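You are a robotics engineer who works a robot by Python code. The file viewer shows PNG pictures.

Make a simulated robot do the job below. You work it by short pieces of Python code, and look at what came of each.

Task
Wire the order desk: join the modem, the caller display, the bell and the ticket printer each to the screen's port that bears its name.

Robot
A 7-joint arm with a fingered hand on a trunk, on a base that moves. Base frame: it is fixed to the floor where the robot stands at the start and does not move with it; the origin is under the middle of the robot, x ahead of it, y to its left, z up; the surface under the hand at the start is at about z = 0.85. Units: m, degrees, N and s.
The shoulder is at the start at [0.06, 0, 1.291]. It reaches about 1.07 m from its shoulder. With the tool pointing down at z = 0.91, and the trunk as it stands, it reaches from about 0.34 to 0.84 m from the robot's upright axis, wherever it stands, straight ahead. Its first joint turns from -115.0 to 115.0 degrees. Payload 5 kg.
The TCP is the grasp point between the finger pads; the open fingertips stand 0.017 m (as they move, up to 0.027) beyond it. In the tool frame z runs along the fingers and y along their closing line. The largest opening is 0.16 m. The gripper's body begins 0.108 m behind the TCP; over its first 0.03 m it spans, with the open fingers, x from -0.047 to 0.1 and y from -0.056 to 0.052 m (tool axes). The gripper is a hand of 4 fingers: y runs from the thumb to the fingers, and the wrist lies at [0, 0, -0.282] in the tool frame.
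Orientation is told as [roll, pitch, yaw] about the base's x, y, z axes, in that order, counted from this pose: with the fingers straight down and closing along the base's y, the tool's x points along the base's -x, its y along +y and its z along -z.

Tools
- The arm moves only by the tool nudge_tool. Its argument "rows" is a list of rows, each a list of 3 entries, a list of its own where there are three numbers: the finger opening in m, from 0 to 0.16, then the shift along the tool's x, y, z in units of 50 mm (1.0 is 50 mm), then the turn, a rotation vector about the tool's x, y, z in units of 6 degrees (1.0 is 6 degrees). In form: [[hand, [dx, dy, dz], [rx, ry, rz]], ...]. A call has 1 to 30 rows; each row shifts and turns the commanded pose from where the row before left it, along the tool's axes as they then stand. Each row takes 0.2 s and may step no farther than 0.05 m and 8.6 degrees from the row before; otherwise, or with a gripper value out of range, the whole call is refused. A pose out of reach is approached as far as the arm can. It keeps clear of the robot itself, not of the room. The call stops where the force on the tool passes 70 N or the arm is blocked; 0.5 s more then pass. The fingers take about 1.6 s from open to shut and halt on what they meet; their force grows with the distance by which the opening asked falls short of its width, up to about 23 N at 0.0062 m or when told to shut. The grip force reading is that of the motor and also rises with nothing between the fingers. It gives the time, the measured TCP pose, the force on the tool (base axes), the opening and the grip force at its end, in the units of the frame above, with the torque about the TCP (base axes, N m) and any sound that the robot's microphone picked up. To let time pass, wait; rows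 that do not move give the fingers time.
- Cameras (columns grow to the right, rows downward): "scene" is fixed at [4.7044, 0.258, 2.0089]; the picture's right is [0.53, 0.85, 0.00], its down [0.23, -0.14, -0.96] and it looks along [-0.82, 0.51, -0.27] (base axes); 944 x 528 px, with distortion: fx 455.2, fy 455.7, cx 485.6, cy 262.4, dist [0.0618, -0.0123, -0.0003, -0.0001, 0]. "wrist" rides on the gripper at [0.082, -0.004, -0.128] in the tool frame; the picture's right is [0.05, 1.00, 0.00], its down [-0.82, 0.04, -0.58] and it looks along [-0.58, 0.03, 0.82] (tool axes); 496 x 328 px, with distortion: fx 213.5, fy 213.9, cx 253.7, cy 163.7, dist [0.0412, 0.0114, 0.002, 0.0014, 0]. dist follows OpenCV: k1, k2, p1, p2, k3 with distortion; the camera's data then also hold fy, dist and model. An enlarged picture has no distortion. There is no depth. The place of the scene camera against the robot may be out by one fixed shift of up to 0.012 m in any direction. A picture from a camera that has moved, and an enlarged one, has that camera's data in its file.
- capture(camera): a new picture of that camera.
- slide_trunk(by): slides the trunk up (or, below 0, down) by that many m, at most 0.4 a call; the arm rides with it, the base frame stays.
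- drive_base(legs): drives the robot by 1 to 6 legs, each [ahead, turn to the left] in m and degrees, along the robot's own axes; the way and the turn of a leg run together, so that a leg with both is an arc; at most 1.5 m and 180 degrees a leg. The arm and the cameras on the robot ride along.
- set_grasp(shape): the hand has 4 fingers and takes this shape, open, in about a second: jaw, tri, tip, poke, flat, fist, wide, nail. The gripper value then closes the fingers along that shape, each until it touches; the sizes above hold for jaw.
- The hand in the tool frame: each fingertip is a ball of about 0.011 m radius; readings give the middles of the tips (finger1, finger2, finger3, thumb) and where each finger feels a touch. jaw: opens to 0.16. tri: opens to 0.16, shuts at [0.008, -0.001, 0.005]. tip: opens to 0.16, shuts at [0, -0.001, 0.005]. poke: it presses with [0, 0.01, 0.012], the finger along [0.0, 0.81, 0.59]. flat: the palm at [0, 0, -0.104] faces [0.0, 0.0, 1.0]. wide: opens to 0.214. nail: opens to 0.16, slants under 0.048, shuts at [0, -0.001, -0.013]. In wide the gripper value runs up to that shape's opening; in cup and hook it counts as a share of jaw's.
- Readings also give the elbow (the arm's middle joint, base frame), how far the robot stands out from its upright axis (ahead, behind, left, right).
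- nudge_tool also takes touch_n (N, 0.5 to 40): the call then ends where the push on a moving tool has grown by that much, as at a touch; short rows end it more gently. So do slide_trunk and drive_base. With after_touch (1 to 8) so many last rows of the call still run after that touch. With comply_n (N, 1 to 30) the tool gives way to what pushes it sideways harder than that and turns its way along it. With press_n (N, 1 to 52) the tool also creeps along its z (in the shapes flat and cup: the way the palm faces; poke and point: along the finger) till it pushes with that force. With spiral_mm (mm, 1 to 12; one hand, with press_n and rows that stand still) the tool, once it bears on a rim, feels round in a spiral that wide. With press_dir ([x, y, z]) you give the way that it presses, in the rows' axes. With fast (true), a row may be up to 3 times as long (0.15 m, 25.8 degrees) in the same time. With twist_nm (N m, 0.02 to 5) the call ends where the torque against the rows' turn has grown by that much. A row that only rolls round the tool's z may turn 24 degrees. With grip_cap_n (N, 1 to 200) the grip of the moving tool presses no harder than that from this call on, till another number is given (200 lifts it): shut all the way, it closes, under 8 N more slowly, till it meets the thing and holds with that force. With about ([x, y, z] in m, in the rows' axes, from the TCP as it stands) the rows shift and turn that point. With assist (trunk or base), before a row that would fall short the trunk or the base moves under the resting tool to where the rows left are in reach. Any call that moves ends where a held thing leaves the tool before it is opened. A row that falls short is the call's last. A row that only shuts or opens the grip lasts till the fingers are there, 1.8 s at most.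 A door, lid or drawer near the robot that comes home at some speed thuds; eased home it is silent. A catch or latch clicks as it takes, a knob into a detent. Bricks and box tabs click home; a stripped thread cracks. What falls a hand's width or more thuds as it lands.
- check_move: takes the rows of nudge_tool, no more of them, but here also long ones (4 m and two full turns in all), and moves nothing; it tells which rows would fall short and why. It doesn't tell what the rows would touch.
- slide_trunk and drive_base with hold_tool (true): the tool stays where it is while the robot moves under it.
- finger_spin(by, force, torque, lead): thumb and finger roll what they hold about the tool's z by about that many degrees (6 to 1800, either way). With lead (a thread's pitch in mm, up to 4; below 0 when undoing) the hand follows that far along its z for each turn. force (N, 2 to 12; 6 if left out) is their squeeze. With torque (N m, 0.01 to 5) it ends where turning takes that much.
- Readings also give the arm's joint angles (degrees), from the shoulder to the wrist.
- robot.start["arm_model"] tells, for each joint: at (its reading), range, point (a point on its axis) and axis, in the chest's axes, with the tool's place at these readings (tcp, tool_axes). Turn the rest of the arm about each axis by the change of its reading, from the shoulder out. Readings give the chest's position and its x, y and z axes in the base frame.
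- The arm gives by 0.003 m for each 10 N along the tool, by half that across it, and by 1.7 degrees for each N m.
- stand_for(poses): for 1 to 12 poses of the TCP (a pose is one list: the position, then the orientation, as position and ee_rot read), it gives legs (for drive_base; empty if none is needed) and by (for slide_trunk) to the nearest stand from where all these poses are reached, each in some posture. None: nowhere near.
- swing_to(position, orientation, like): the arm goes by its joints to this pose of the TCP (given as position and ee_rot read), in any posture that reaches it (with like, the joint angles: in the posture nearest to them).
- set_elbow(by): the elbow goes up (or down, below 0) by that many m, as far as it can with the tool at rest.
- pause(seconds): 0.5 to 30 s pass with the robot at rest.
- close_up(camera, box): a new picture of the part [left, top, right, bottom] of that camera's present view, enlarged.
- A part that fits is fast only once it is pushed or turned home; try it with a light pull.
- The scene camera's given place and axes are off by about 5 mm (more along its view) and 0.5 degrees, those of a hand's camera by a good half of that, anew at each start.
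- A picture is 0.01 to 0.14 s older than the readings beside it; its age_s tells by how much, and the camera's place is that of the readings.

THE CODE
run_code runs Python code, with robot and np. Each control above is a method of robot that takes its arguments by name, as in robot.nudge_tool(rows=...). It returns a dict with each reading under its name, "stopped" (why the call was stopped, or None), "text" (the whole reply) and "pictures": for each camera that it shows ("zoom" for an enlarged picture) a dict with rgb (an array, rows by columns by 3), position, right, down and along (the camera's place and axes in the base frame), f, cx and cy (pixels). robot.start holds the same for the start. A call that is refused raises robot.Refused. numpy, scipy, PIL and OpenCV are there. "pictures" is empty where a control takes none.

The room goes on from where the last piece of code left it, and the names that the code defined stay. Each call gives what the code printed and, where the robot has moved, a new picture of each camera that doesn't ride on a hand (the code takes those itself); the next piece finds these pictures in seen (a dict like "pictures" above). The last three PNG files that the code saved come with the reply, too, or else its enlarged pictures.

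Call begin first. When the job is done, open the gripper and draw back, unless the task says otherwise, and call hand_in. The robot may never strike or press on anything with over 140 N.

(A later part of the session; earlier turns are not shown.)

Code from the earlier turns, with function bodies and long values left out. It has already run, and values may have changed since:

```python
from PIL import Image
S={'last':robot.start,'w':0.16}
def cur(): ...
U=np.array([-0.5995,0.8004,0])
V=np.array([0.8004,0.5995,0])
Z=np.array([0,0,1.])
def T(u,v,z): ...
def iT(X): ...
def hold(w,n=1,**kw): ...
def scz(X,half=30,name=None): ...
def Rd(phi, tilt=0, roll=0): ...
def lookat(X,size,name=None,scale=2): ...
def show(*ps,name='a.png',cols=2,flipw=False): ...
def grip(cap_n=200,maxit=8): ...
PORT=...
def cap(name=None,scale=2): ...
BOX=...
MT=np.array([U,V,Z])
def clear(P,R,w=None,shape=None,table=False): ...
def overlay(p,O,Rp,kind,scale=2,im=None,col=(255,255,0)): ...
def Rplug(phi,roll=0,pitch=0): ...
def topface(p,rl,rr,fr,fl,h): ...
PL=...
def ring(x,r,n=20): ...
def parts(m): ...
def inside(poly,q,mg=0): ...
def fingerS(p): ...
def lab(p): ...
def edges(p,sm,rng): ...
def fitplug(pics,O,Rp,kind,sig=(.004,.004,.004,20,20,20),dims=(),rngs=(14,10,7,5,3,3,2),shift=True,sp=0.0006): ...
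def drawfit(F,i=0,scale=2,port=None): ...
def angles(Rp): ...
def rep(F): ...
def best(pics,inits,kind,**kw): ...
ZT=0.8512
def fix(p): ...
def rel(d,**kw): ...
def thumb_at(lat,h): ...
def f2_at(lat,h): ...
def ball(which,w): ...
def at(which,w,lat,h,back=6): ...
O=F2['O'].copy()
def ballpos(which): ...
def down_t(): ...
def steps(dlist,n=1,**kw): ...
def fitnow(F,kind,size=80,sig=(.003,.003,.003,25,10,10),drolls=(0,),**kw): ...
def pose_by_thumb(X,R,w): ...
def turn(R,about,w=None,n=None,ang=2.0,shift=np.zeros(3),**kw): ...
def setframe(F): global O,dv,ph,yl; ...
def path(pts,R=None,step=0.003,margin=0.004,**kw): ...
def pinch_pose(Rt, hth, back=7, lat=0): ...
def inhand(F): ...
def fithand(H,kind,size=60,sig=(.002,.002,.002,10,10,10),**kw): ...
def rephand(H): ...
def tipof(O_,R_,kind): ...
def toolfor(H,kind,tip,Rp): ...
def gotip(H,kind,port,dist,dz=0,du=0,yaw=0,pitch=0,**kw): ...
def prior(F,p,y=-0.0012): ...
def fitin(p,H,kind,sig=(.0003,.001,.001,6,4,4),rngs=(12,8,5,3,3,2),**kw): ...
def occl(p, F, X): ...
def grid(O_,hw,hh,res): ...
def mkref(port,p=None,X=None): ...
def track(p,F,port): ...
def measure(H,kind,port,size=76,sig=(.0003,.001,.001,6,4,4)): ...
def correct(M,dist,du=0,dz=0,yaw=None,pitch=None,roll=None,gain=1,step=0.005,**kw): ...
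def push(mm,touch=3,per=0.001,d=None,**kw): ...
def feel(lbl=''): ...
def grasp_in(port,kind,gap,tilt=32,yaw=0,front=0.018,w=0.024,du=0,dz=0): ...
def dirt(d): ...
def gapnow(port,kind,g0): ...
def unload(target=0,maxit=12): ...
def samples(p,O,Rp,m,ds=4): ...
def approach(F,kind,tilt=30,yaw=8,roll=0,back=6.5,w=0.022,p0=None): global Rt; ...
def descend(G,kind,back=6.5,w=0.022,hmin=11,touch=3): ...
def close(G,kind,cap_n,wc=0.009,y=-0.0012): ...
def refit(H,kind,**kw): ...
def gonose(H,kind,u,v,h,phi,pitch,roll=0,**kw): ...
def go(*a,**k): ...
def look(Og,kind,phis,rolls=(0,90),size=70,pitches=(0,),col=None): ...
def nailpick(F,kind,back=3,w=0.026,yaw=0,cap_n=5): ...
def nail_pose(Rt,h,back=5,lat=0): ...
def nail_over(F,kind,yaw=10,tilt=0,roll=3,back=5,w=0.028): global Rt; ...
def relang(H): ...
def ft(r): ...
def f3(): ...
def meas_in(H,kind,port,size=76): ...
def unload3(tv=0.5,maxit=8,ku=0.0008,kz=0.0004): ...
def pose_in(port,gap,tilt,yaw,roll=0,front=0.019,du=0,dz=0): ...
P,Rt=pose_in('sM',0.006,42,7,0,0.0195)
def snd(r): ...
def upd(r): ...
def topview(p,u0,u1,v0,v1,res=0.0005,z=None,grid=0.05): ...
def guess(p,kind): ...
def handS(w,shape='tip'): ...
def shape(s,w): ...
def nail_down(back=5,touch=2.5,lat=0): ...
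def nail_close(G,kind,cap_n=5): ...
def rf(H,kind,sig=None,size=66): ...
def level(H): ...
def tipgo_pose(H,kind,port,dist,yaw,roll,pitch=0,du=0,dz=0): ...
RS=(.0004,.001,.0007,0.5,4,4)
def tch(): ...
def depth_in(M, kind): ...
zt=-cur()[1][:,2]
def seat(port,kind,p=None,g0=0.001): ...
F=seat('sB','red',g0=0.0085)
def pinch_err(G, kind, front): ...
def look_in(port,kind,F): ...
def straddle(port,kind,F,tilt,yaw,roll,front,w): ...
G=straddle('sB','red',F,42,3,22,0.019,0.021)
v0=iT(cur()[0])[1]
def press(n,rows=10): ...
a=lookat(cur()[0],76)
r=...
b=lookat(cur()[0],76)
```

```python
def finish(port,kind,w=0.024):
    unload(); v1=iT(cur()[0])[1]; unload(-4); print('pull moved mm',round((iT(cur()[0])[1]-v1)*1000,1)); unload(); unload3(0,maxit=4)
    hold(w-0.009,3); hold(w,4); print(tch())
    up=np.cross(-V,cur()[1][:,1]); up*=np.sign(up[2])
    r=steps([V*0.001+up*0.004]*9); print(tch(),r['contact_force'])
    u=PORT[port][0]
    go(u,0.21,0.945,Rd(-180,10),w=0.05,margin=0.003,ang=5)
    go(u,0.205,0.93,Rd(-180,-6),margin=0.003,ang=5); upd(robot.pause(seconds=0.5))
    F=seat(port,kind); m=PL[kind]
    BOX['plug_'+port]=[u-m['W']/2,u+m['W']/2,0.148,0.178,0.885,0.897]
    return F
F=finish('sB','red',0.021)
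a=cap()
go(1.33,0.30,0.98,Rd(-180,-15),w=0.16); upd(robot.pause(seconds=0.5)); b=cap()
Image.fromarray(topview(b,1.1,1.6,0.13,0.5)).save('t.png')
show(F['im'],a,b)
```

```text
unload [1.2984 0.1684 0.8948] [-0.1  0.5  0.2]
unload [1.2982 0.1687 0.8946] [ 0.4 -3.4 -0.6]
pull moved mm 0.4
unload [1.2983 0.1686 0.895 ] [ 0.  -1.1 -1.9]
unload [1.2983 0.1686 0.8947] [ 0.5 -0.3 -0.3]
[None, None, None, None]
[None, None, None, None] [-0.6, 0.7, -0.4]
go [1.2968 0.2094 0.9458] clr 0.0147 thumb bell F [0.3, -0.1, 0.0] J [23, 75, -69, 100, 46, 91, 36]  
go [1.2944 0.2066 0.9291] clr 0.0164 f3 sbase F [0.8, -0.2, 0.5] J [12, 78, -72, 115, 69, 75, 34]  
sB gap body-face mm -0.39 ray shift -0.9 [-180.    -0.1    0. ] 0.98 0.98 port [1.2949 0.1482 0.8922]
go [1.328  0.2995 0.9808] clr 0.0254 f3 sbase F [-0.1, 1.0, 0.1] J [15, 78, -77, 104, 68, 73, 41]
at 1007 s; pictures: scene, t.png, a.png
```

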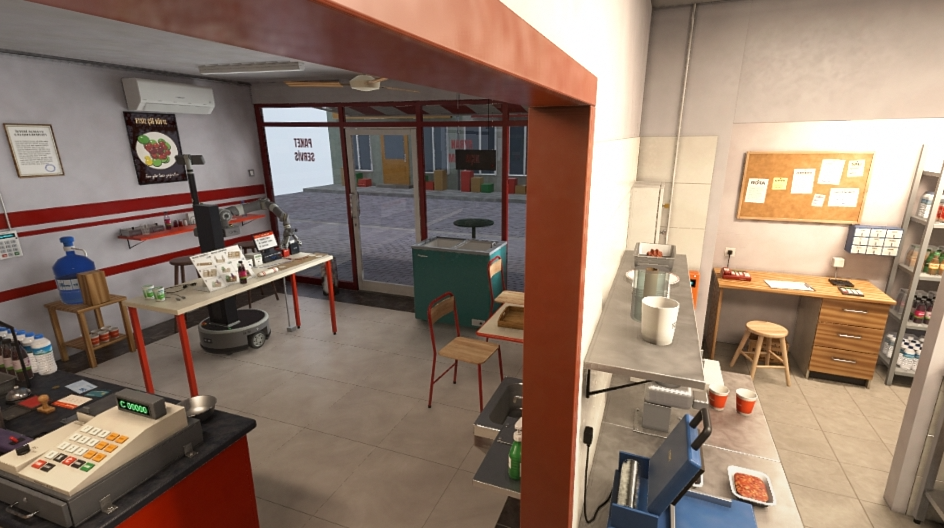

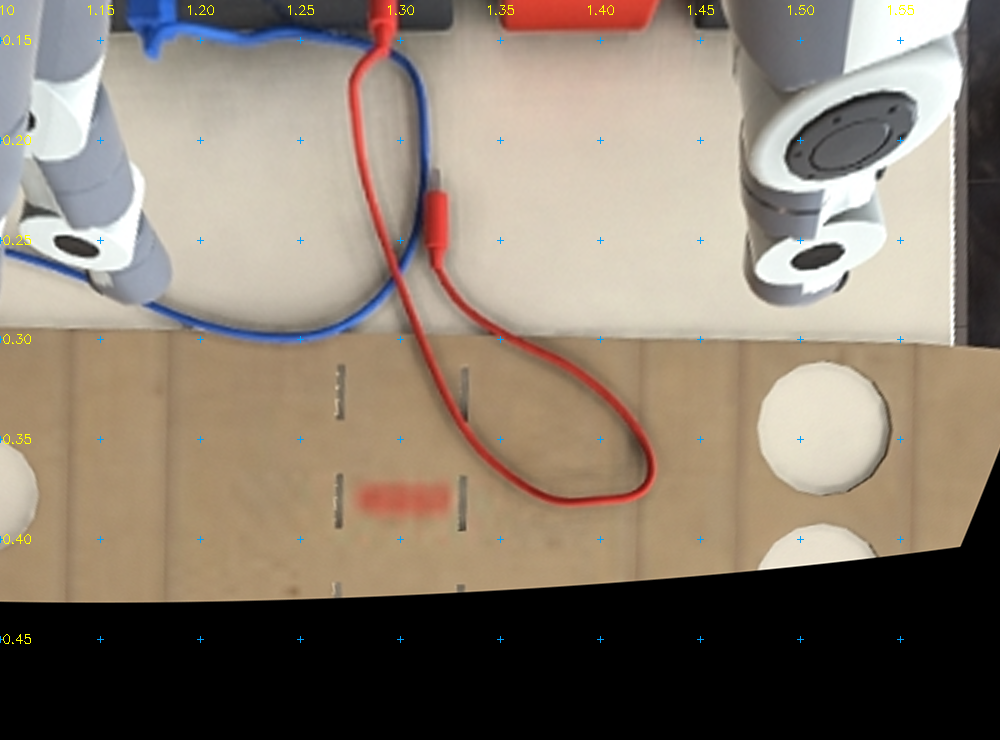

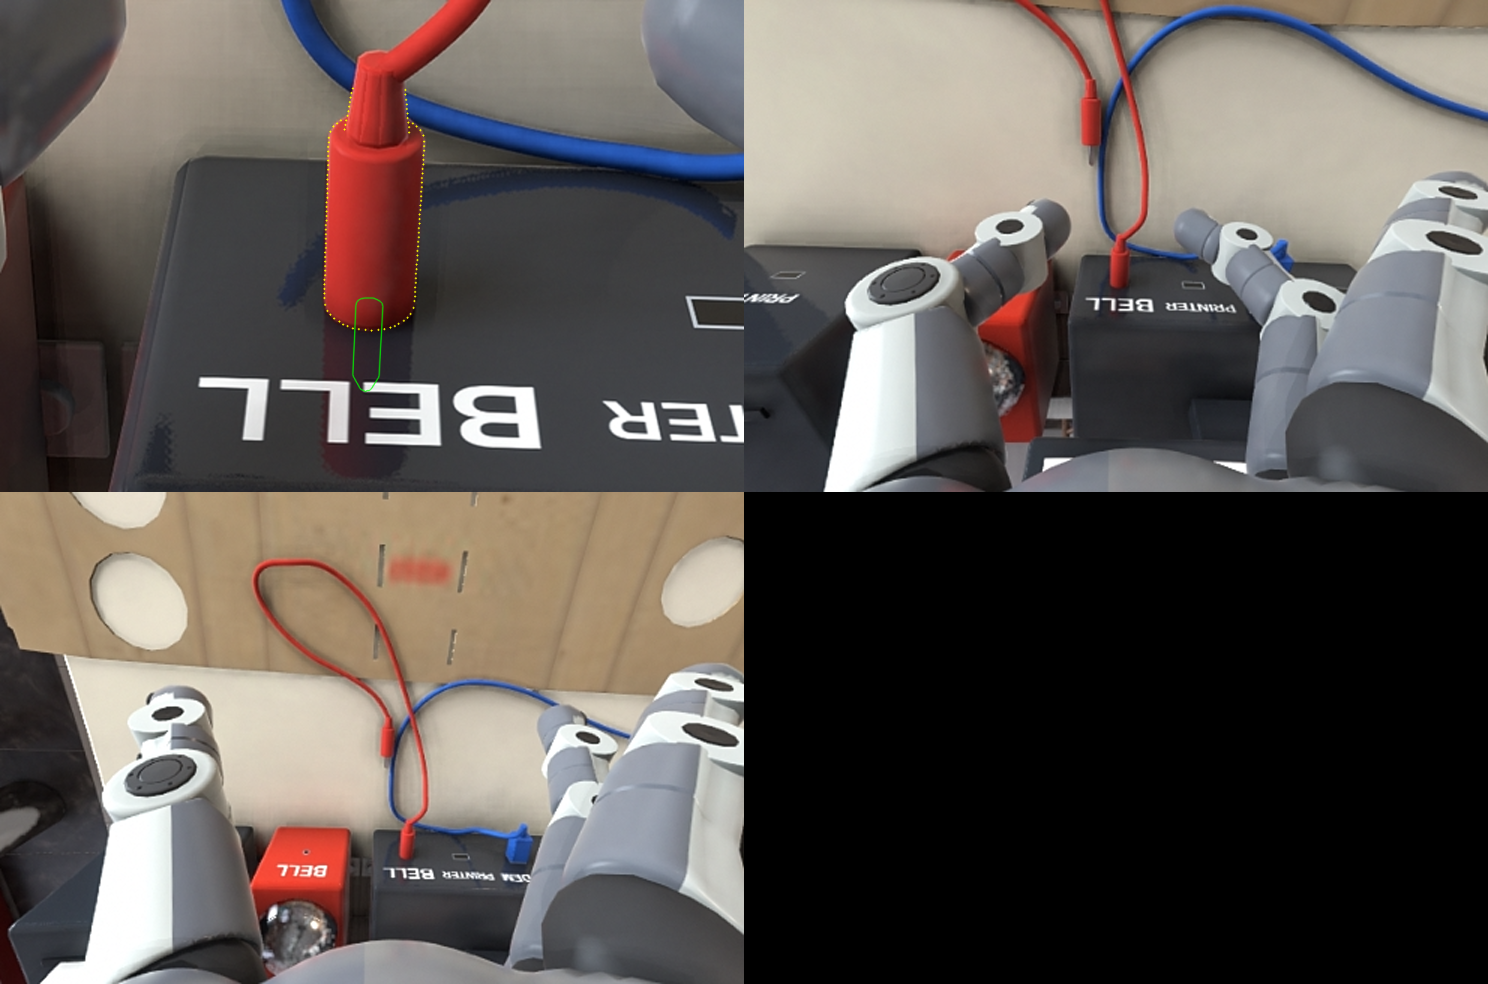

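```python
go(1.32,0.245,0.915,Rd(-180,0),w=0.05)
F=look(T(1.318,0.242,ZT+0.006),'red',[-180,-175,-185],rolls=(0,),size=60)
G=approach(F,'red',tilt=0,yaw=0,back=0,w=0.004)
hold(0.003,2)
go(*iT(pinch_pose(Rt,26,0)),Rt,margin=0.002,step=0.008)
r=path([pinch_pose(Rt,13,0)],step=0.001,touch_n=2.5,margin=0.0); print((r['stopped'] or '')[:20],r['contact_force'],tch(),ballpos('t'),ballpos('f'))
a=lookat(O,70); show(drawfit(F),a,cap())
```

```text
go [1.3222 0.2469 0.9151] clr 0.0379 f3 plug_sM F [-0.5, 0.5, 0.0] J [20, 79, -69, 100, 60, 80, 41]  
O [1.3171 0.2429 0.8577] phi,pitch(down+),roll [-179.8   -0.5   10.1] score 0.96 sd [0.25 0.02 0.53] [2.1 1.  0.1]
go [1.3171 0.2432 0.8963] clr 0.0272 f3 plug_sM F [0.6, 0.3, -0.3] J [20, 80, -68, 100, 62, 78, 40]  
O [1.3171 0.2431 0.8578] phi,pitch(down+),roll [-179.8   -0.3   10.6] score 0.97 sd [0.56 0.44 0.92] [2.  1.  0.2]
go [1.3172 0.2422 0.8813] clr 0.0286 f3 plug_sM F [-0.7, -0.1, 0.4] J [21, 82, -67, 100, 63, 78, 40]  
stopped in row 5: th [0.1, -0.5, 1.5] [None, None, None, None] [-11.3  23.7  -3. ] [ 6.6 22.3 -1.9]
at 1014 s; pictures: scene, a.png
```

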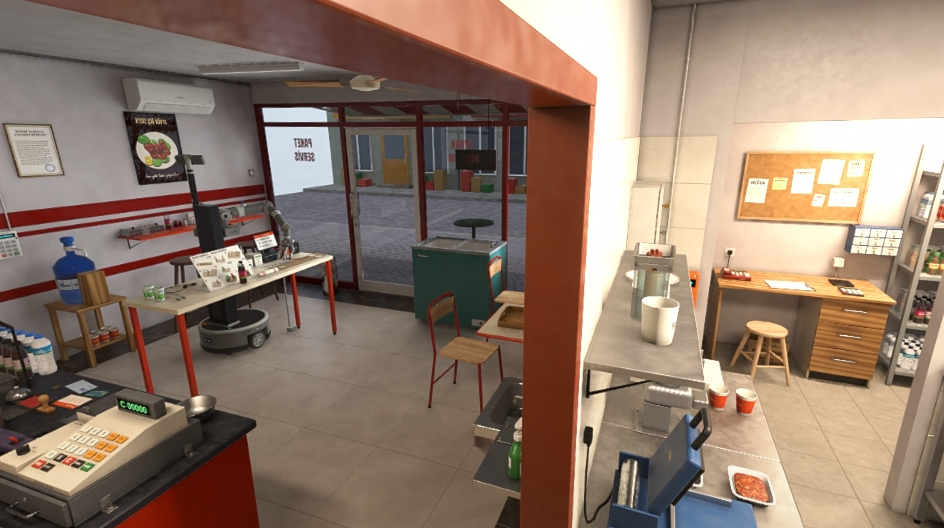

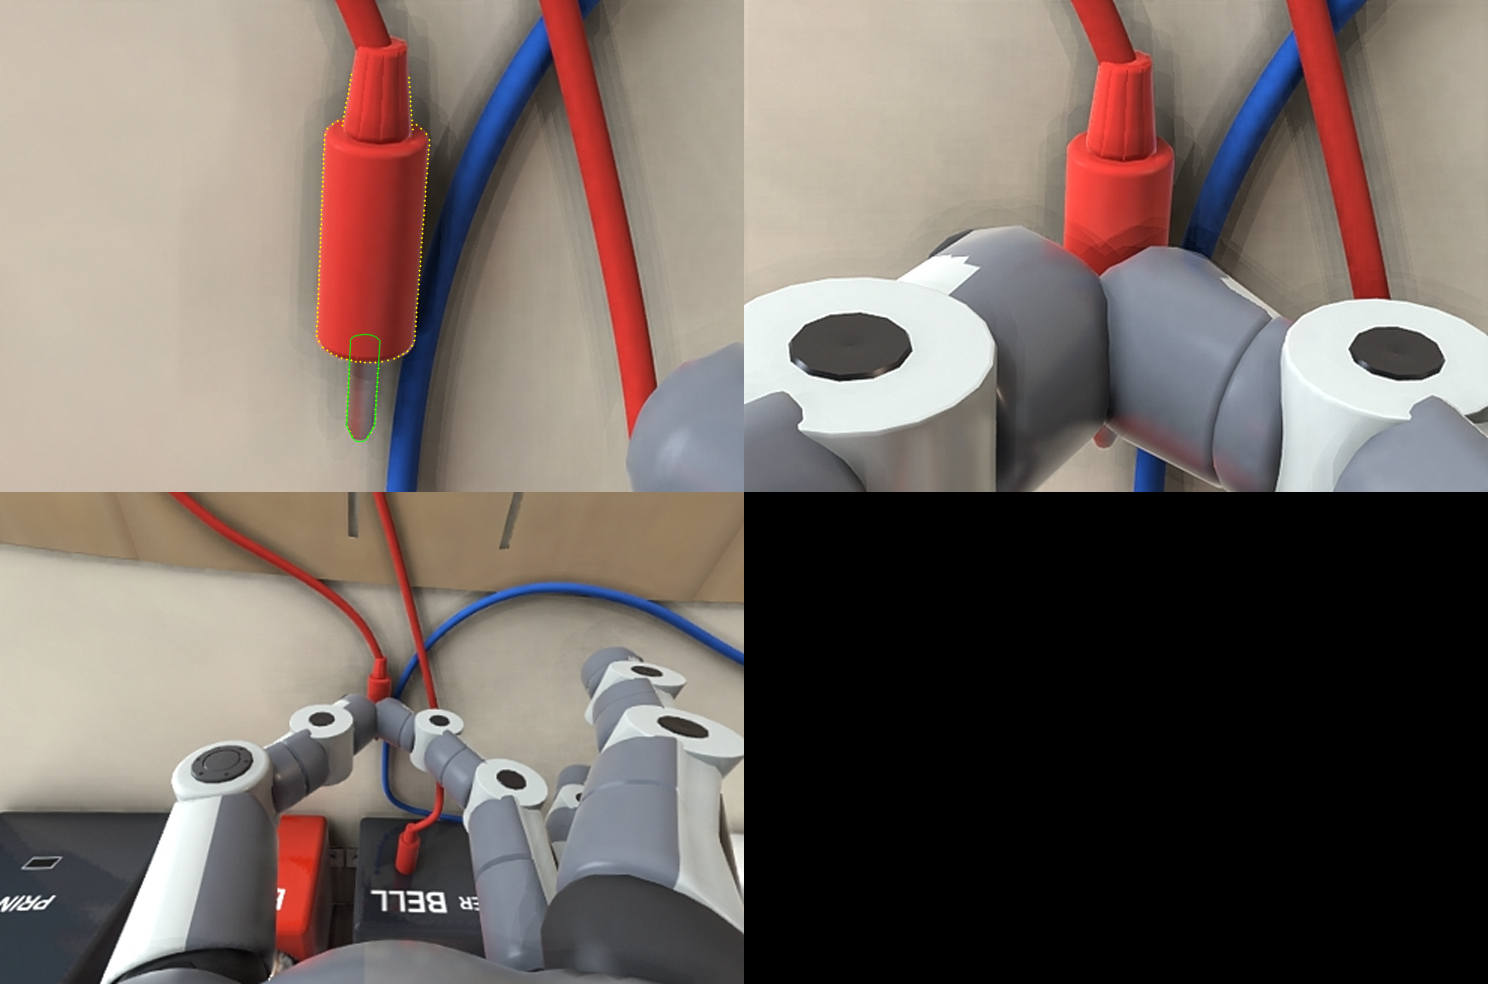

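```python
r=hold(0.009,4); print(ft(r))
r=path([pinch_pose(Rt,13,0)],step=0.001,touch_n=2.0,margin=0.0); print((r['stopped'] or '')[:20],r['contact_force'],tch(),ballpos('t'),ballpos('f'))
a=lookat(O,70)
r=steps([U*0.004]*10); print(r['contact_force'],tch()); b=cap()
show(a,b)
```

```text
w 0.0102 g 0.1 f1 [29.2, 125.0, -15.2] f2 [-0.5, 15.3, 5.6] f3 [-29.6, 124.8, -15.1] th [-0.4, -17.6, 3.8]
stopped in row 11: t [-0.3, -0.4, 1.0] [None, None, None, None] [-17.3  15.4  -0.3] [15.6 13.8 -0.3]
[1.2, -0.2, 0.2] [None, None, None, None]
at 1021 s; pictures: scene, a.png
```

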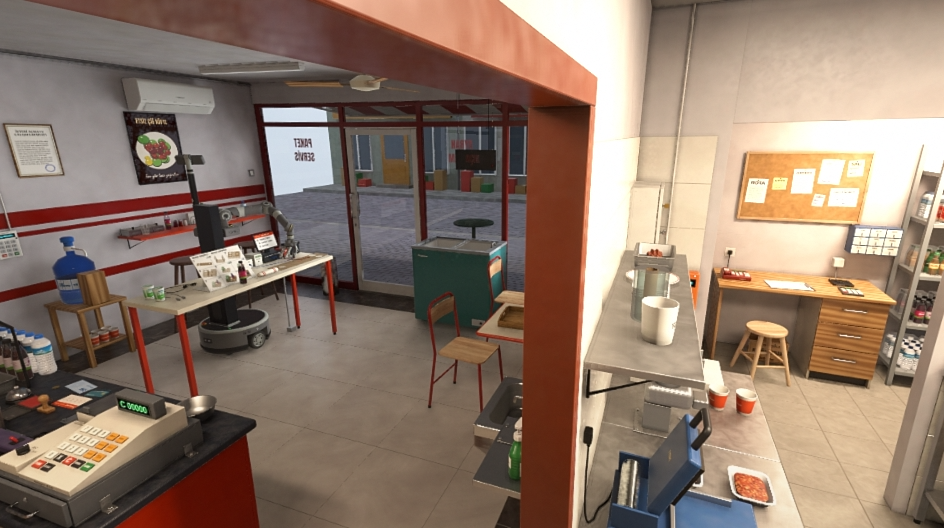

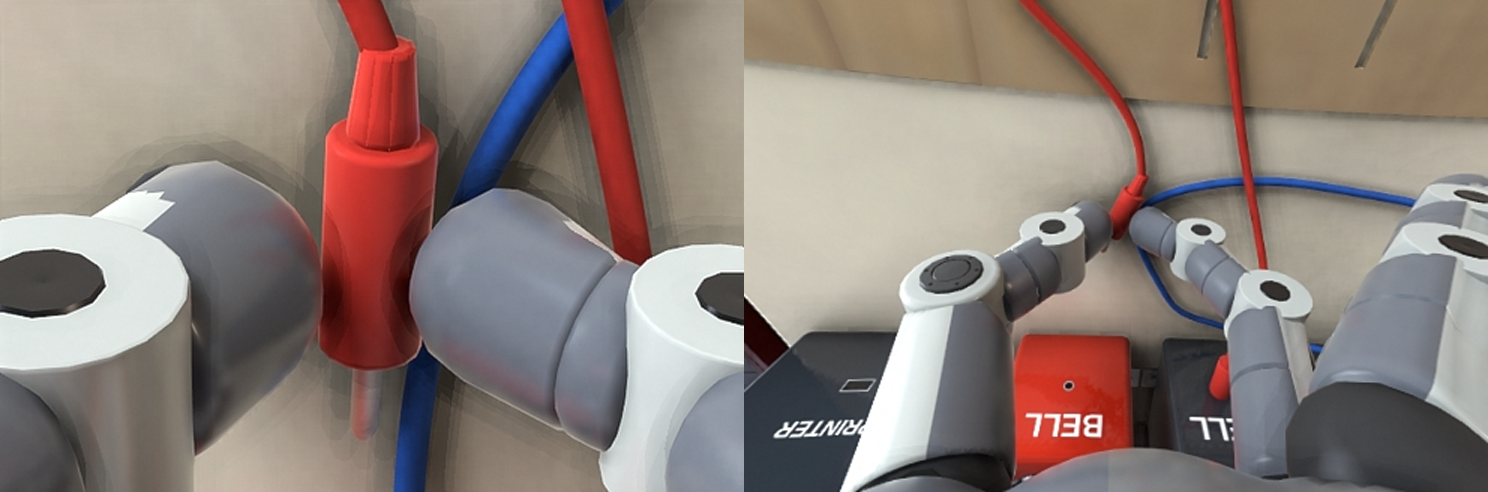

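```python
r=steps([-U*0.002]*1); r=hold(0.02,3); r=steps([Z*0.006]*8)
def overview(u=1.28,v=0.30,z=1.02,box=(0.9,1.6,0.10,0.5),t=-15):
    go(u,v,z,Rd(-180,t),w=0.16); upd(robot.pause(seconds=0.5)); b=cap()
    Image.fromarray(topview(b,*box,res=0.0006)).save('t.png'); return b
b=overview(1.24,0.30,1.08)
```

```text
go [1.2403 0.2998 1.0794] clr 0.0504 f3 plug_sM F [-0.2, 0.1, -0.3] J [20, 65, -81, 110, 58, 73, 32]
at 1027 s; pictures: scene, t.png
```

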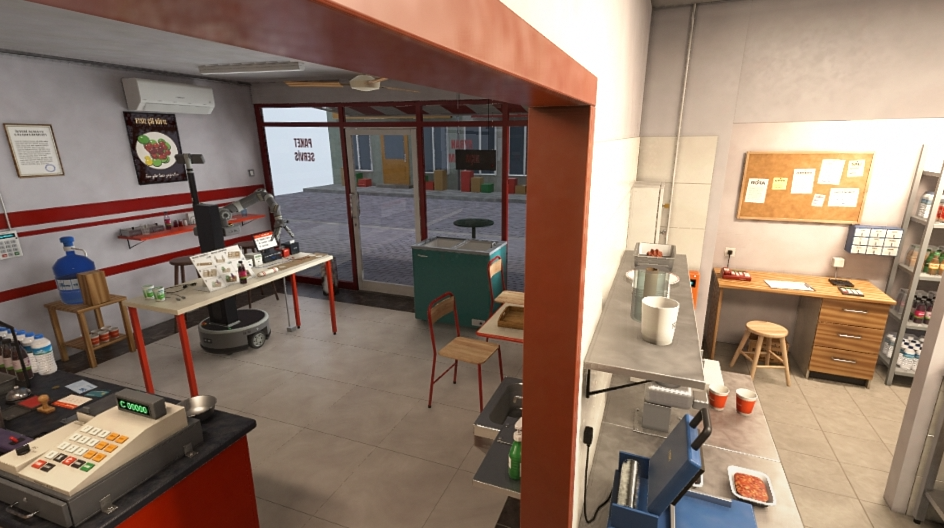

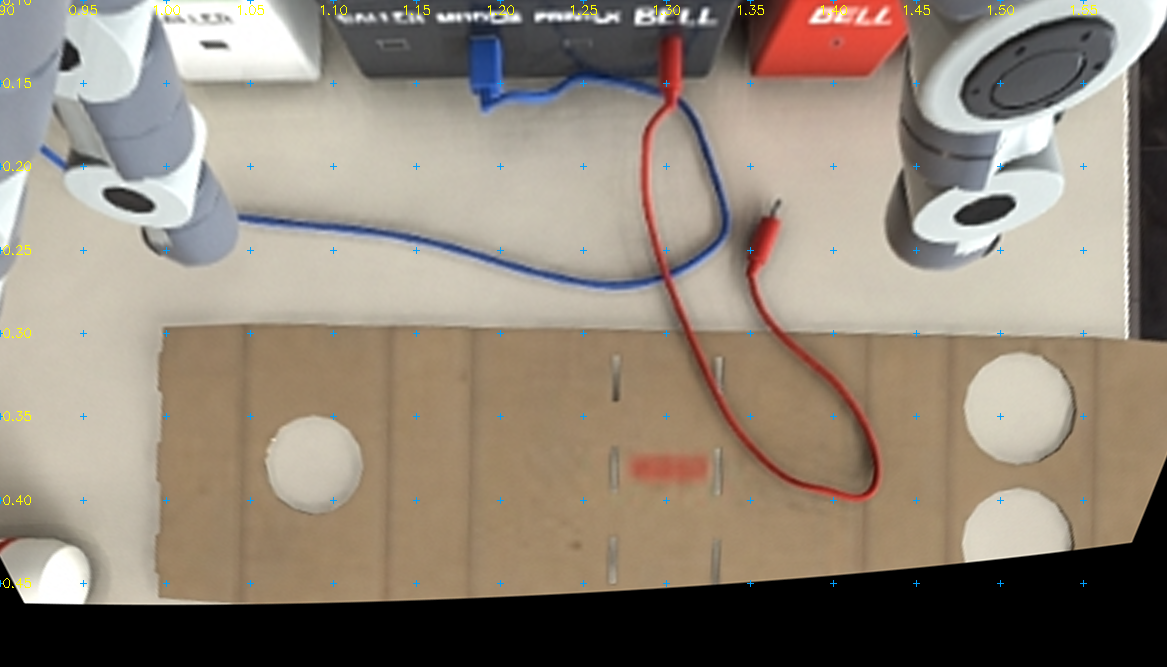

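```python
def thumb_pose(u,v,h,Rt,w): return T(u,v,ZT+h/1000)-Rt@ball('t',w)
def press_drag(pts,phi=-180,roll=10,w=0.03,hmin=13,fn=1.5):
    Rt=Rd(phi,0,roll)
    go(*iT(thumb_pose(*pts[0],70,Rt,w)),Rt,w=w,margin=0.003); go(*iT(thumb_pose(*pts[0],26,Rt,w)),margin=0.002,step=0.01)
    r=path([thumb_pose(*pts[0],hmin,Rt,w)],step=0.001,touch_n=2,margin=-0.002); P,R=cur(); h=((P+R@ball('t',w))[2]-ZT)*1000; print('h',round(h,1),r['contact_force'],tch())
    for a,b in zip(pts[:-1],pts[1:]):
        d=T(*b,0)-T(*a,0); n=int(np.ceil(np.linalg.norm(d)/0.005))
        r=steps([d/n]*n,press_n=fn,press_dir=dirt(-Z)); print(r['stopped'],r['contact_force'],iT(cur()[0]))
    steps([Z*0.008]*6)
press_drag([(1.235,0.268),(1.14,0.262)])
b=overview(1.24,0.30,1.08)
```

```text
go [1.2068 0.2671 0.93  ] clr 0.078 thumb plug_sB F [-0.9, -0.7, 0.6] J [26, 81, -71, 101, 54, 76, 38]  
go [1.2093 0.2699 0.8871] clr 0.0771 thumb plug_sB F [-0.5, -0.1, -0.4] J [28, 84, -68, 98, 58, 73, 40]  
h 17.5 [-0.3, -0.3, 1.7] [None, None, None, None]
None [-0.4, 1.0, 3.0] [1.1136 0.2616 0.8777]
go [1.242  0.2983 1.079 ] clr 0.0743 f3 caller F [-0.2, 0.6, 0.0] J [19, 65, -81, 110, 58, 72, 33]
at 1042 s; pictures: scene, t.png
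```

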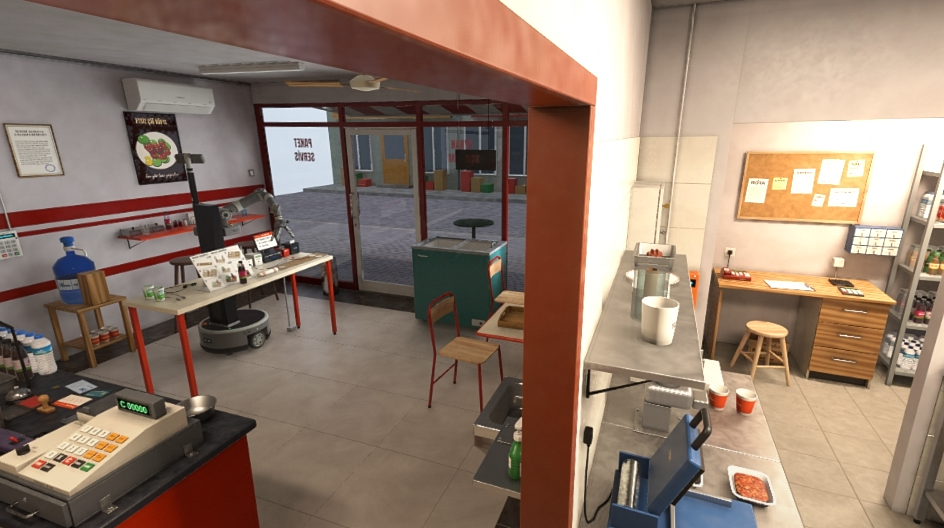

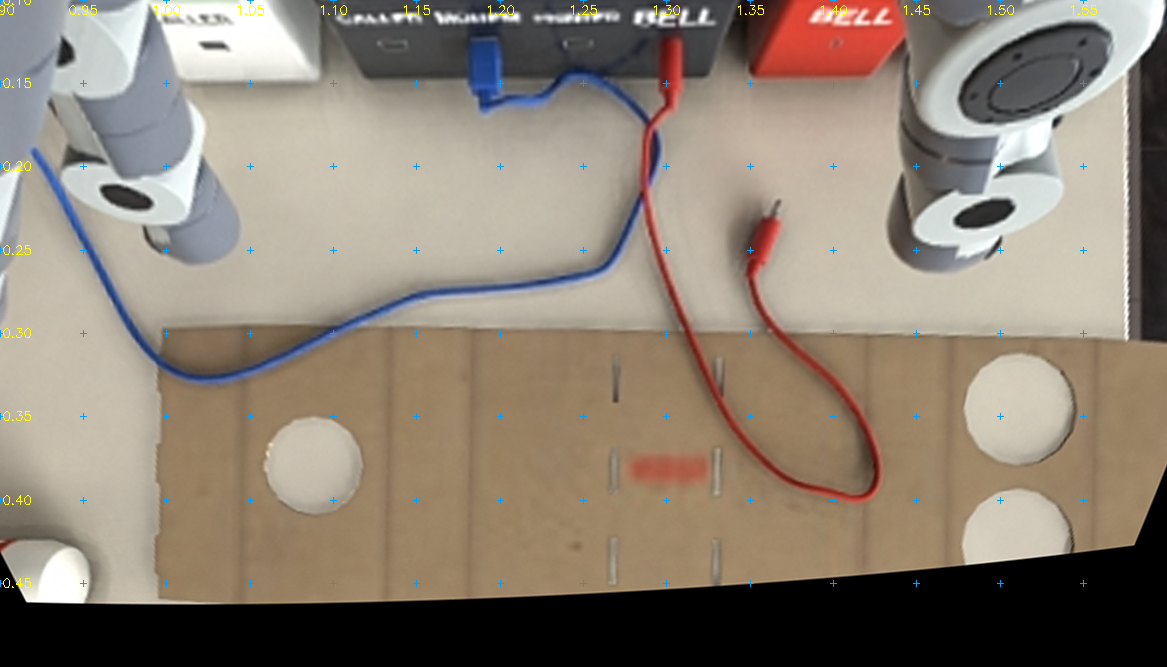

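```python
go(1.36,0.25,0.915,Rd(-190,0),w=0.05)
F=look(T(1.36,0.243,ZT+0.006),'red',[-200,-195,-205],rolls=(0,),size=60)
G=approach(F,'red',tilt=0,yaw=0,back=2,w=0.018)
r=descend(G,'red',back=2,w=0.018,hmin=12,touch=2)
r=hold(0.002,6,grip_cap_n=4); print(ft(r),tch(),r['contact_force'])
z0=iT(cur()[0])[2]
go(1.44,0.245,z0,Rd(-180,0),step=0.005,ang=1.5,margin=0.002)
b=lookat(cur()[0],70)
r=hold(0.02,4); r=steps([Z*0.006]*8)
go(1.44,0.25,0.93); shape('nail',0.03)
go(1.44,0.25,0.895,Rd(-180,0,3))
F=look(T(1.44,0.243,ZT+0.006),'red',[-180,-170,-190],rolls=(0,),size=66)
show(b,drawfit(F),cap())
```

```text
go [1.3617 0.2506 0.9145] clr 0.0393 f3 sbase F [1.3, -1.1, -0.5] J [19, 80, -68, 95, 59, 80, 57]  
O [1.3575 0.2452 0.8579] phi,pitch(down+),roll [159.1  -0.2  -0.9] score 0.97 sd [0.26 0.09 0.54] [2.3 1.  0.2]
go [1.354  0.246  0.8976] clr 0.0149 f3 sbase F [-0.2, -0.6, -0.8] J [19, 83, -68, 96, 62, 80, 66]  
O [1.3569 0.2447 0.8573] phi,pitch(down+),roll [159.1  -0.3  -1.3] score 0.99 sd [0.46 0.42 0.57] [2.3 0.6 0.1]
go [1.3539 0.248  0.8757] clr 0.0074 f3 plug_sB F [-1.0, 0.3, -0.4] J [19, 84, -67, 95, 63, 79, 66]  
stopped in row 9: th [-1.6, -0.7, 2.3] [None, None, None, [0.0, -0.024, 0.0193]] [-24.5  12.8   2.3] [16.9 11.8  2.3]
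w 0.0035 g 3.9 f1 [30.5, 106.1, -0.9] f2 [-0.6, 13.0, 5.8] f3 [-30.4, 107.0, -1.4] th [0.6, -14.2, 3.7] [None, [0, 5, 10], None, [0, -7, 12]] [0.7, 0.0, 1.2]
Traceback (most recent call last):
  File "code153", line 7, in <module>
    go(1.44,0.245,z0,Rd(-180,0),step=0.005,ang=1.5,margin=0.002)
    ~~^^^^^^^^^^^^^^^^^^^^^^^^^^^^^^^^^^^^^^^^^^^^^^^^^^^^^^^^^^
  File "code82", line 4, in go
    r=_go(*a,**k)
  File "code33", line 60, in go
    if c[0]<margin: raise Exception('too close %s'%(c,))
                    ^^^^^^^^^^^^^^^^^^^^^^^^^^^^^^^^^^^^
Exception: too close (np.float64(0.0014), 'f3', 'plug_sB')
at 1052 s; pictures: scene, 1219_zoom.png, 1222_zoom.png
```

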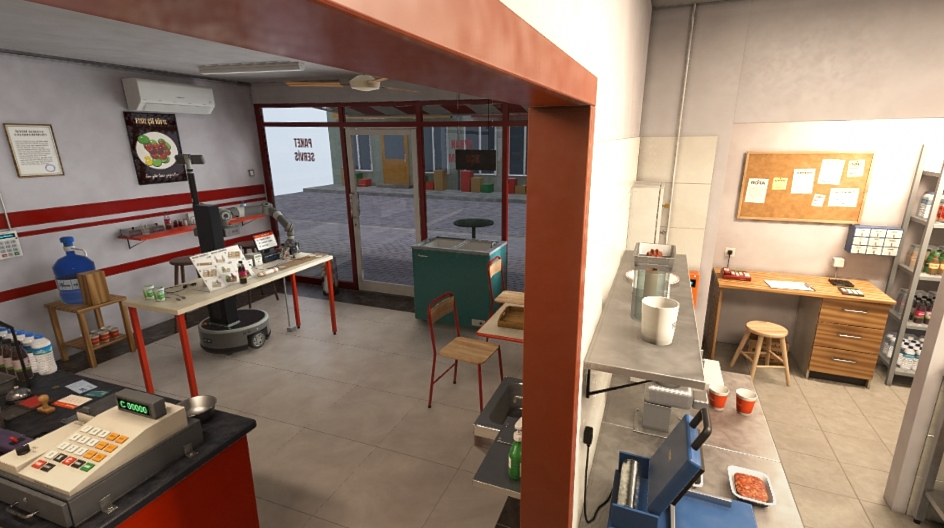

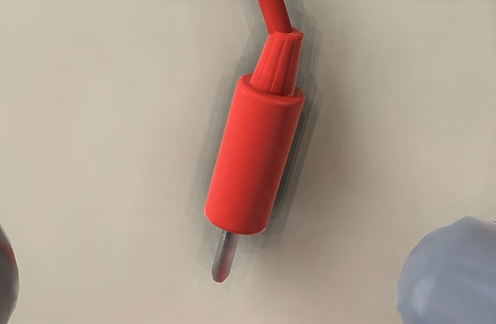

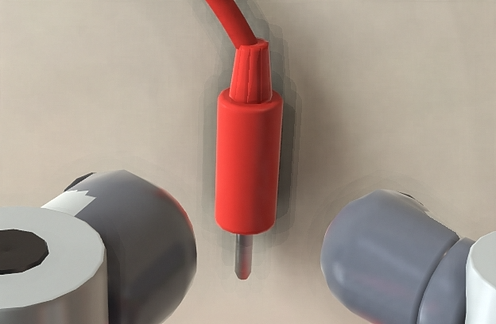

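```python
q=iT(cur()[0])
go(q[0]+0.012,q[1]+0.002,q[2],Rd(-178,0),step=0.003,ang=2,margin=0.0005)
b=lookat(cur()[0],70)
r=hold(0.02,4); r=steps([Z*0.006]*8)
go(1.37,0.25,0.935); shape('nail',0.03)
go(1.368,0.25,0.895,Rd(-180,0,4))
F=look(T(1.368,0.245,ZT+0.006),'red',[-180,-170,-190],rolls=(0,),size=66)
show(b,drawfit(F),cap())
```

```text
go [1.3687 0.2486 0.8689] clr 0.0032 f3 plug_sB F [0.2, -0.2, 0.4] J [20, 82, -64, 93, 61, 75, 48]  
go [1.3682 0.2471 0.9354] clr 0.0641 f3 plug_sM F [0.6, 0.2, -0.8] J [19, 75, -67, 96, 54, 78, 47]  
nail 0.0317
go [1.3682 0.2514 0.8955] clr 0.0471 f3 plug_sB F [-0.3, -0.1, 0.0] J [19, 81, -66, 92, 55, 77, 53]  
O [1.3682 0.2478 0.8579] phi,pitch(down+),roll [-179.2    0.    11.6] score 0.96 sd [0.27 0.09 0.52] [2.5 0.9 0.1]
at 1065 s; pictures: scene, a.png
```

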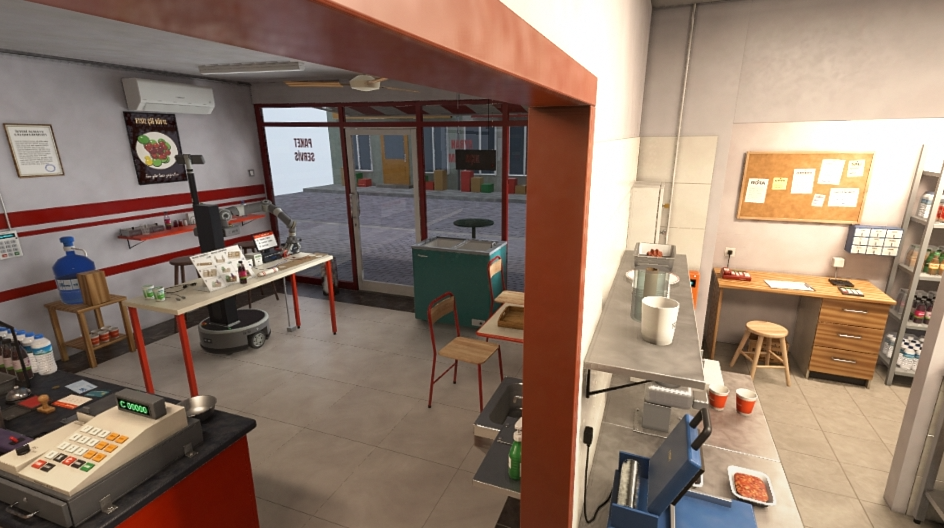

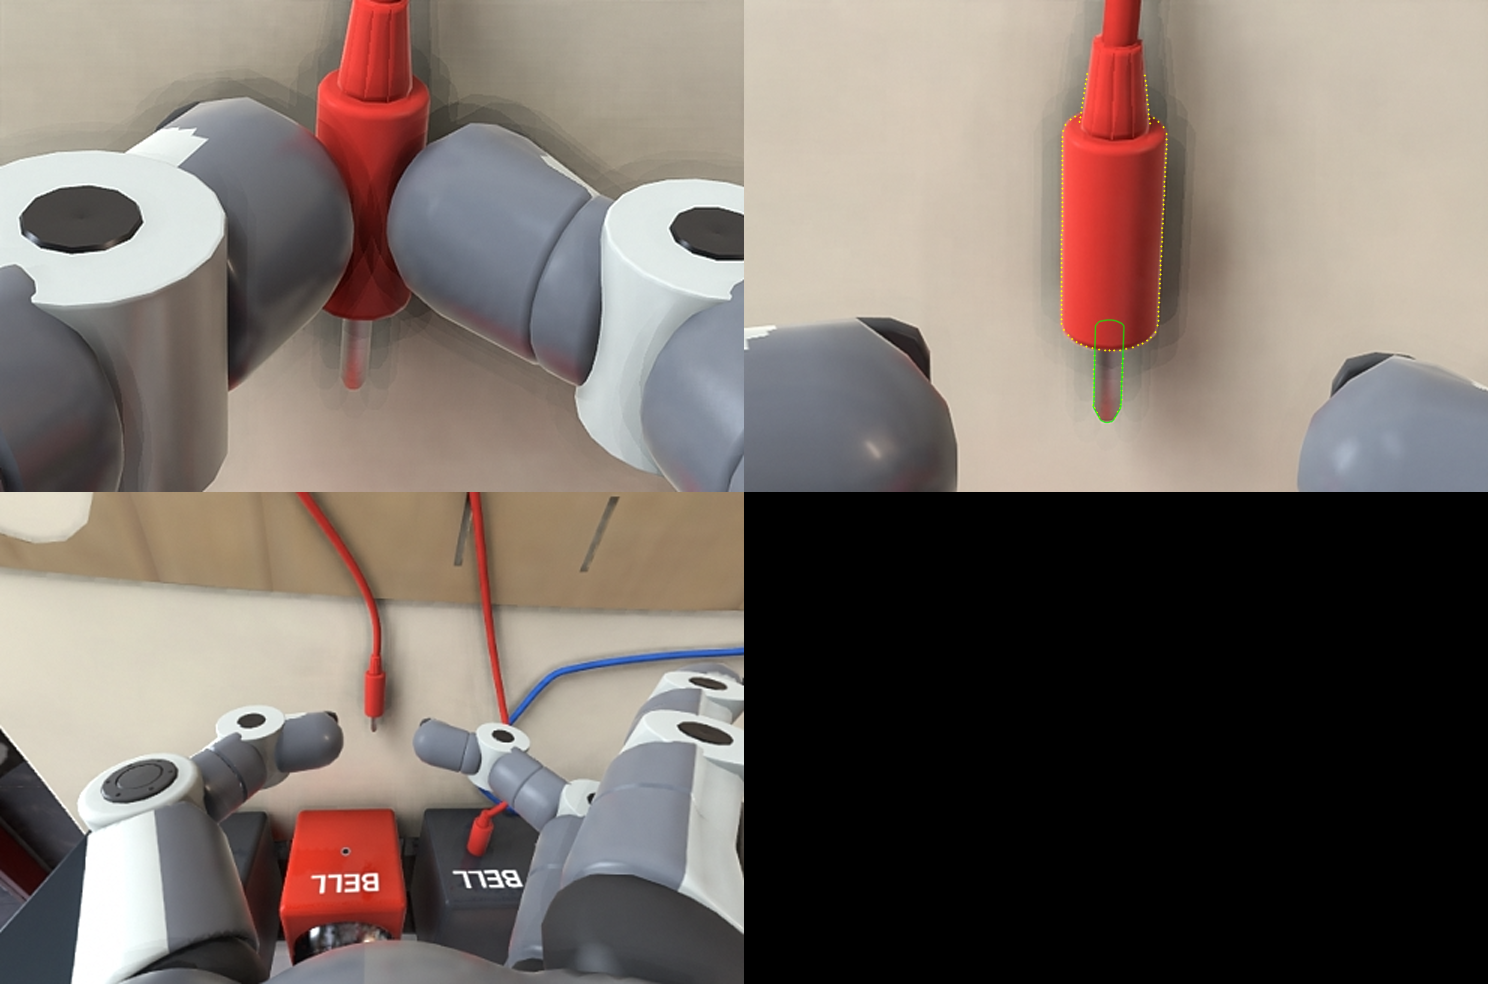

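```python
G=nail_over(F,'red',yaw=0,tilt=3,roll=5,back=7.5,w=0.024)
G['R']=Rplug(angles(G['R'])[0],0,angles(G['R'])[1])
r=nail_down(back=7.5)
A=nail_close(G,'red'); H=inhand(A)
r=steps([Z*0.002]*8); print(ft(r),r['stopped'])
r=hold(0.0,5,grip_cap_n=9); print(ft(r),tch())
upd(robot.pause(seconds=2))
H=(H[0]+np.array([0.001,0,0.0015]),H[1])
A2=rf(H,'red'); H=level(inhand(A2))
show(drawfit(A),drawfit(A2))
```

```text
go [1.3655 0.2556 0.8802] clr 0.0473 f3 plug_sB F [-0.5, 0.5, -0.2] J [21, 83, -65, 87, 52, 79, 55]  
O [1.3679 0.2478 0.8579] phi,pitch(down+),roll [-179.2    0.    12.8] score 0.96 sd [0.47 0.42 0.55] [1.9 0.6 0.1]
go [1.368  0.2547 0.8583] clr 0.0401 f3 plug_sB F [0.4, -0.4, 0.0] J [22, 84, -64, 86, 53, 78, 55]  
stopped in row 12: t [1.365  0.2552 0.851 ] [-0.6, -0.4, 1.6] [None, None, None, [0.0013, -0.0266, -0.0023]] [-23.2  10.9   7.8] [25.5 12.9  7. ]
w 0.0041 g 4.7 f1 [30.1, 104.5, 0.4] f2 [0.0, 9.9, -11.3] f3 [-30.5, 100.9, 2.1] th [-0.6, -16.5, -14.6] [[0.0307, 0.1024, 0.009], [0.0002, 0.0026, -0.0077], None, [0.0, -0.0069, -0.0086]] [-0.4, -0.5, 2.0] [-14.5  13.3   7.4] [12.1 12.5  7.9] [1.3647 0.2551 0.8515]
O [1.3678 0.2485 0.8582] phi,pitch(down+),roll [-179.6    0.1   -0.1] score 0.85 sd [0.37 0.06 0.45] [1.  0.4 0.1]
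[-6.4 -2.3 -6.5] [0.3 3.5 5.7]
w 0.0038 g 4.5 f1 [30.0, 100.2, 1.7] f2 [0.0, 9.9, -11.3] f3 [-30.5, 100.9, 2.1] th [-0.6, -16.5, -14.6] None
w 0.0017 g 9.2 f1 [30.0, 95.3, 3.8] f2 [0.6, 10.5, -10.4] f3 [-30.1, 96.8, 4.2] th [-0.6, -16.5, -14.6] [None, [0, 3, -5], None, [0, -8, -4]]
inhand [-6.1 -2.4 -5.7] [-0.3  2.3  5.6] 0.93 w 0.0017 g 9.0
at 1079 s; pictures: scene, a.png
```

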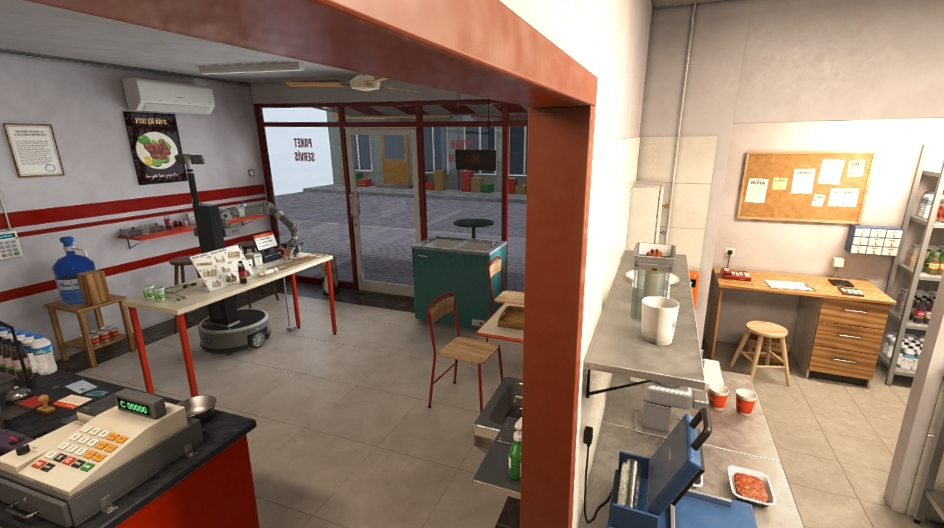

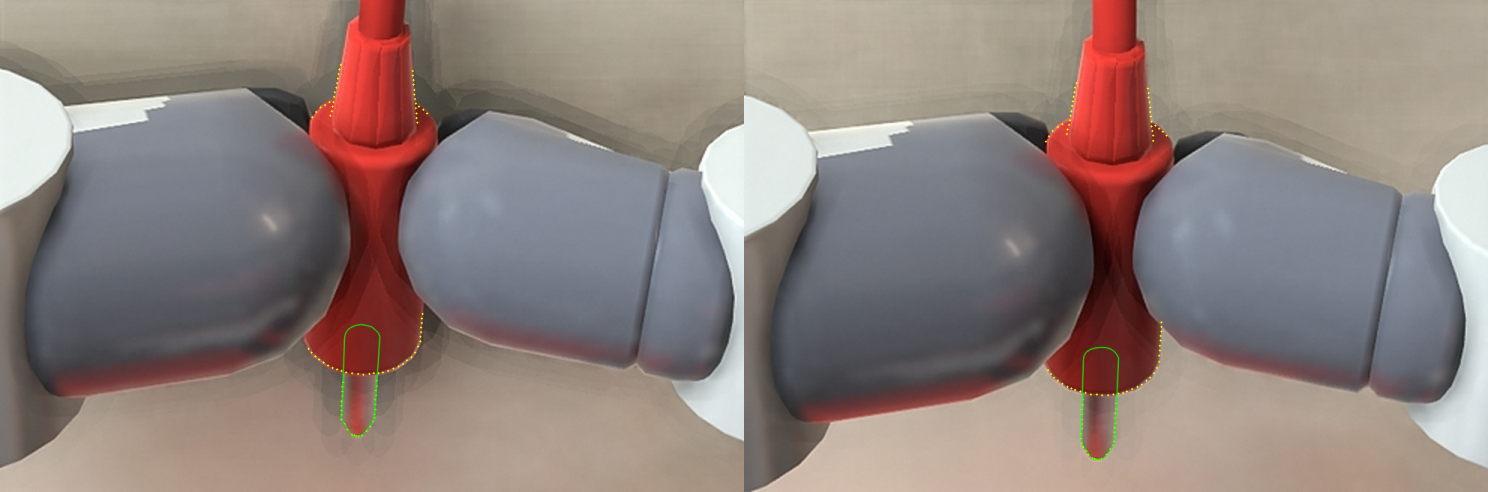

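```python
for roll in(14,17,20):
  for yaw in(8,9.5):
    P,R=tipgo_pose(H,'red','bell',-0.005,yaw,roll,-2); print(roll,yaw,[(float(x[0]),x[1],x[2]) for x in clear(P,R,0.004,'nail',table=True)[:4]])
go(z=0.905,step=0.006)
P,R=tipgo_pose(H,'red','bell',0.03,8.5,18,-2); go(*iT(P),R,step=0.008,ang=4,margin=0.003)
M=measure(H,'red','bell',sig=RS); H=inhand(M); print(np.round(H[0]*1000,1),relang(H))
correct(M,0.008,yaw=8.5,pitch=-2,roll=18,touch_n=3); M2=measure(H,'red','bell',sig=RS); H=inhand(M2); print(np.round(H[0]*1000,1),relang(H),f3())
show(M['im'],M2['im'],cap(),scz(T(1.38,0.17,0.92),18))
```

```text
14 8 [(-0.0019, 'f3', 'sbase'), (0.0009, 'thumb', 'printer'), (0.0175, 'palm', 'printer'), (0.019, 'f2', 'bell')]
14 9.5 [(-0.0015, 'thumb', 'printer'), (-0.0011, 'f3', 'plug_sB'), (0.0172, 'palm', 'printer'), (0.0193, 'f2', 'bell')]
17 8 [(-0.0015, 'f3', 'sbase'), (0.0006, 'thumb', 'printer'), (0.0142, 'palm', 'printer'), (0.0189, 'f2', 'bell')]
17 9.5 [(-0.0019, 'thumb', 'printer'), (0.0005, 'f3', 'sbase'), (0.0138, 'palm', 'printer'), (0.0192, 'f2', 'bell')]
20 8 [(-0.0016, 'f3', 'sbase'), (0.0003, 'thumb', 'printer'), (0.0107, 'palm', 'printer'), (0.0189, 'f2', 'bell')]
20 9.5 [(-0.0022, 'thumb', 'printer'), (0.0005, 'f3', 'sbase'), (0.0103, 'palm', 'printer'), (0.0191, 'f2', 'bell')]
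go [1.3663 0.2537 0.9044] clr 0.0381 f3 plug_sB F [0.1, 0.1, -0.1] J [22, 80, -65, 88, 49, 80, 54]  
go [1.384  0.2126 0.8857] clr 0.0128 f3 plug_sB F [0.0, 0.5, -0.5] J [12, 85, -67, 87, 41, 80, 60]  
port [1.3855 0.1483 0.8915] 0.96 | tip-port du,dv,dz mm [-1.87 31.26  0.62] | plug [-171.6   -2.5   17.7] 0.94 F [ 0.2 -0.2 -0.2] w 0.0017
[-6.2 -2.5 -5.6] [-0.5  1.8 -0. ]
port [1.3868 0.1483 0.8922] 0.96 | tip-port du,dv,dz mm [ 0.45  6.85 -0.25] | plug [-171.    -2.8   18.1] 0.80 F [-0.1  0.  -0.5] w 0.0017
[-6.2 -2.7 -5.5] [-1.   1.4 -0. ] f3 uvz [1.2927 0.1728 0.9133] tool [-29.8  95.2   4.7] touch [None, [-0.0002, 0.0025, -0.0047], None, [-0.0005, -0.0085, -0.0034]]
at 1085 s; pictures: scene, a.png
```

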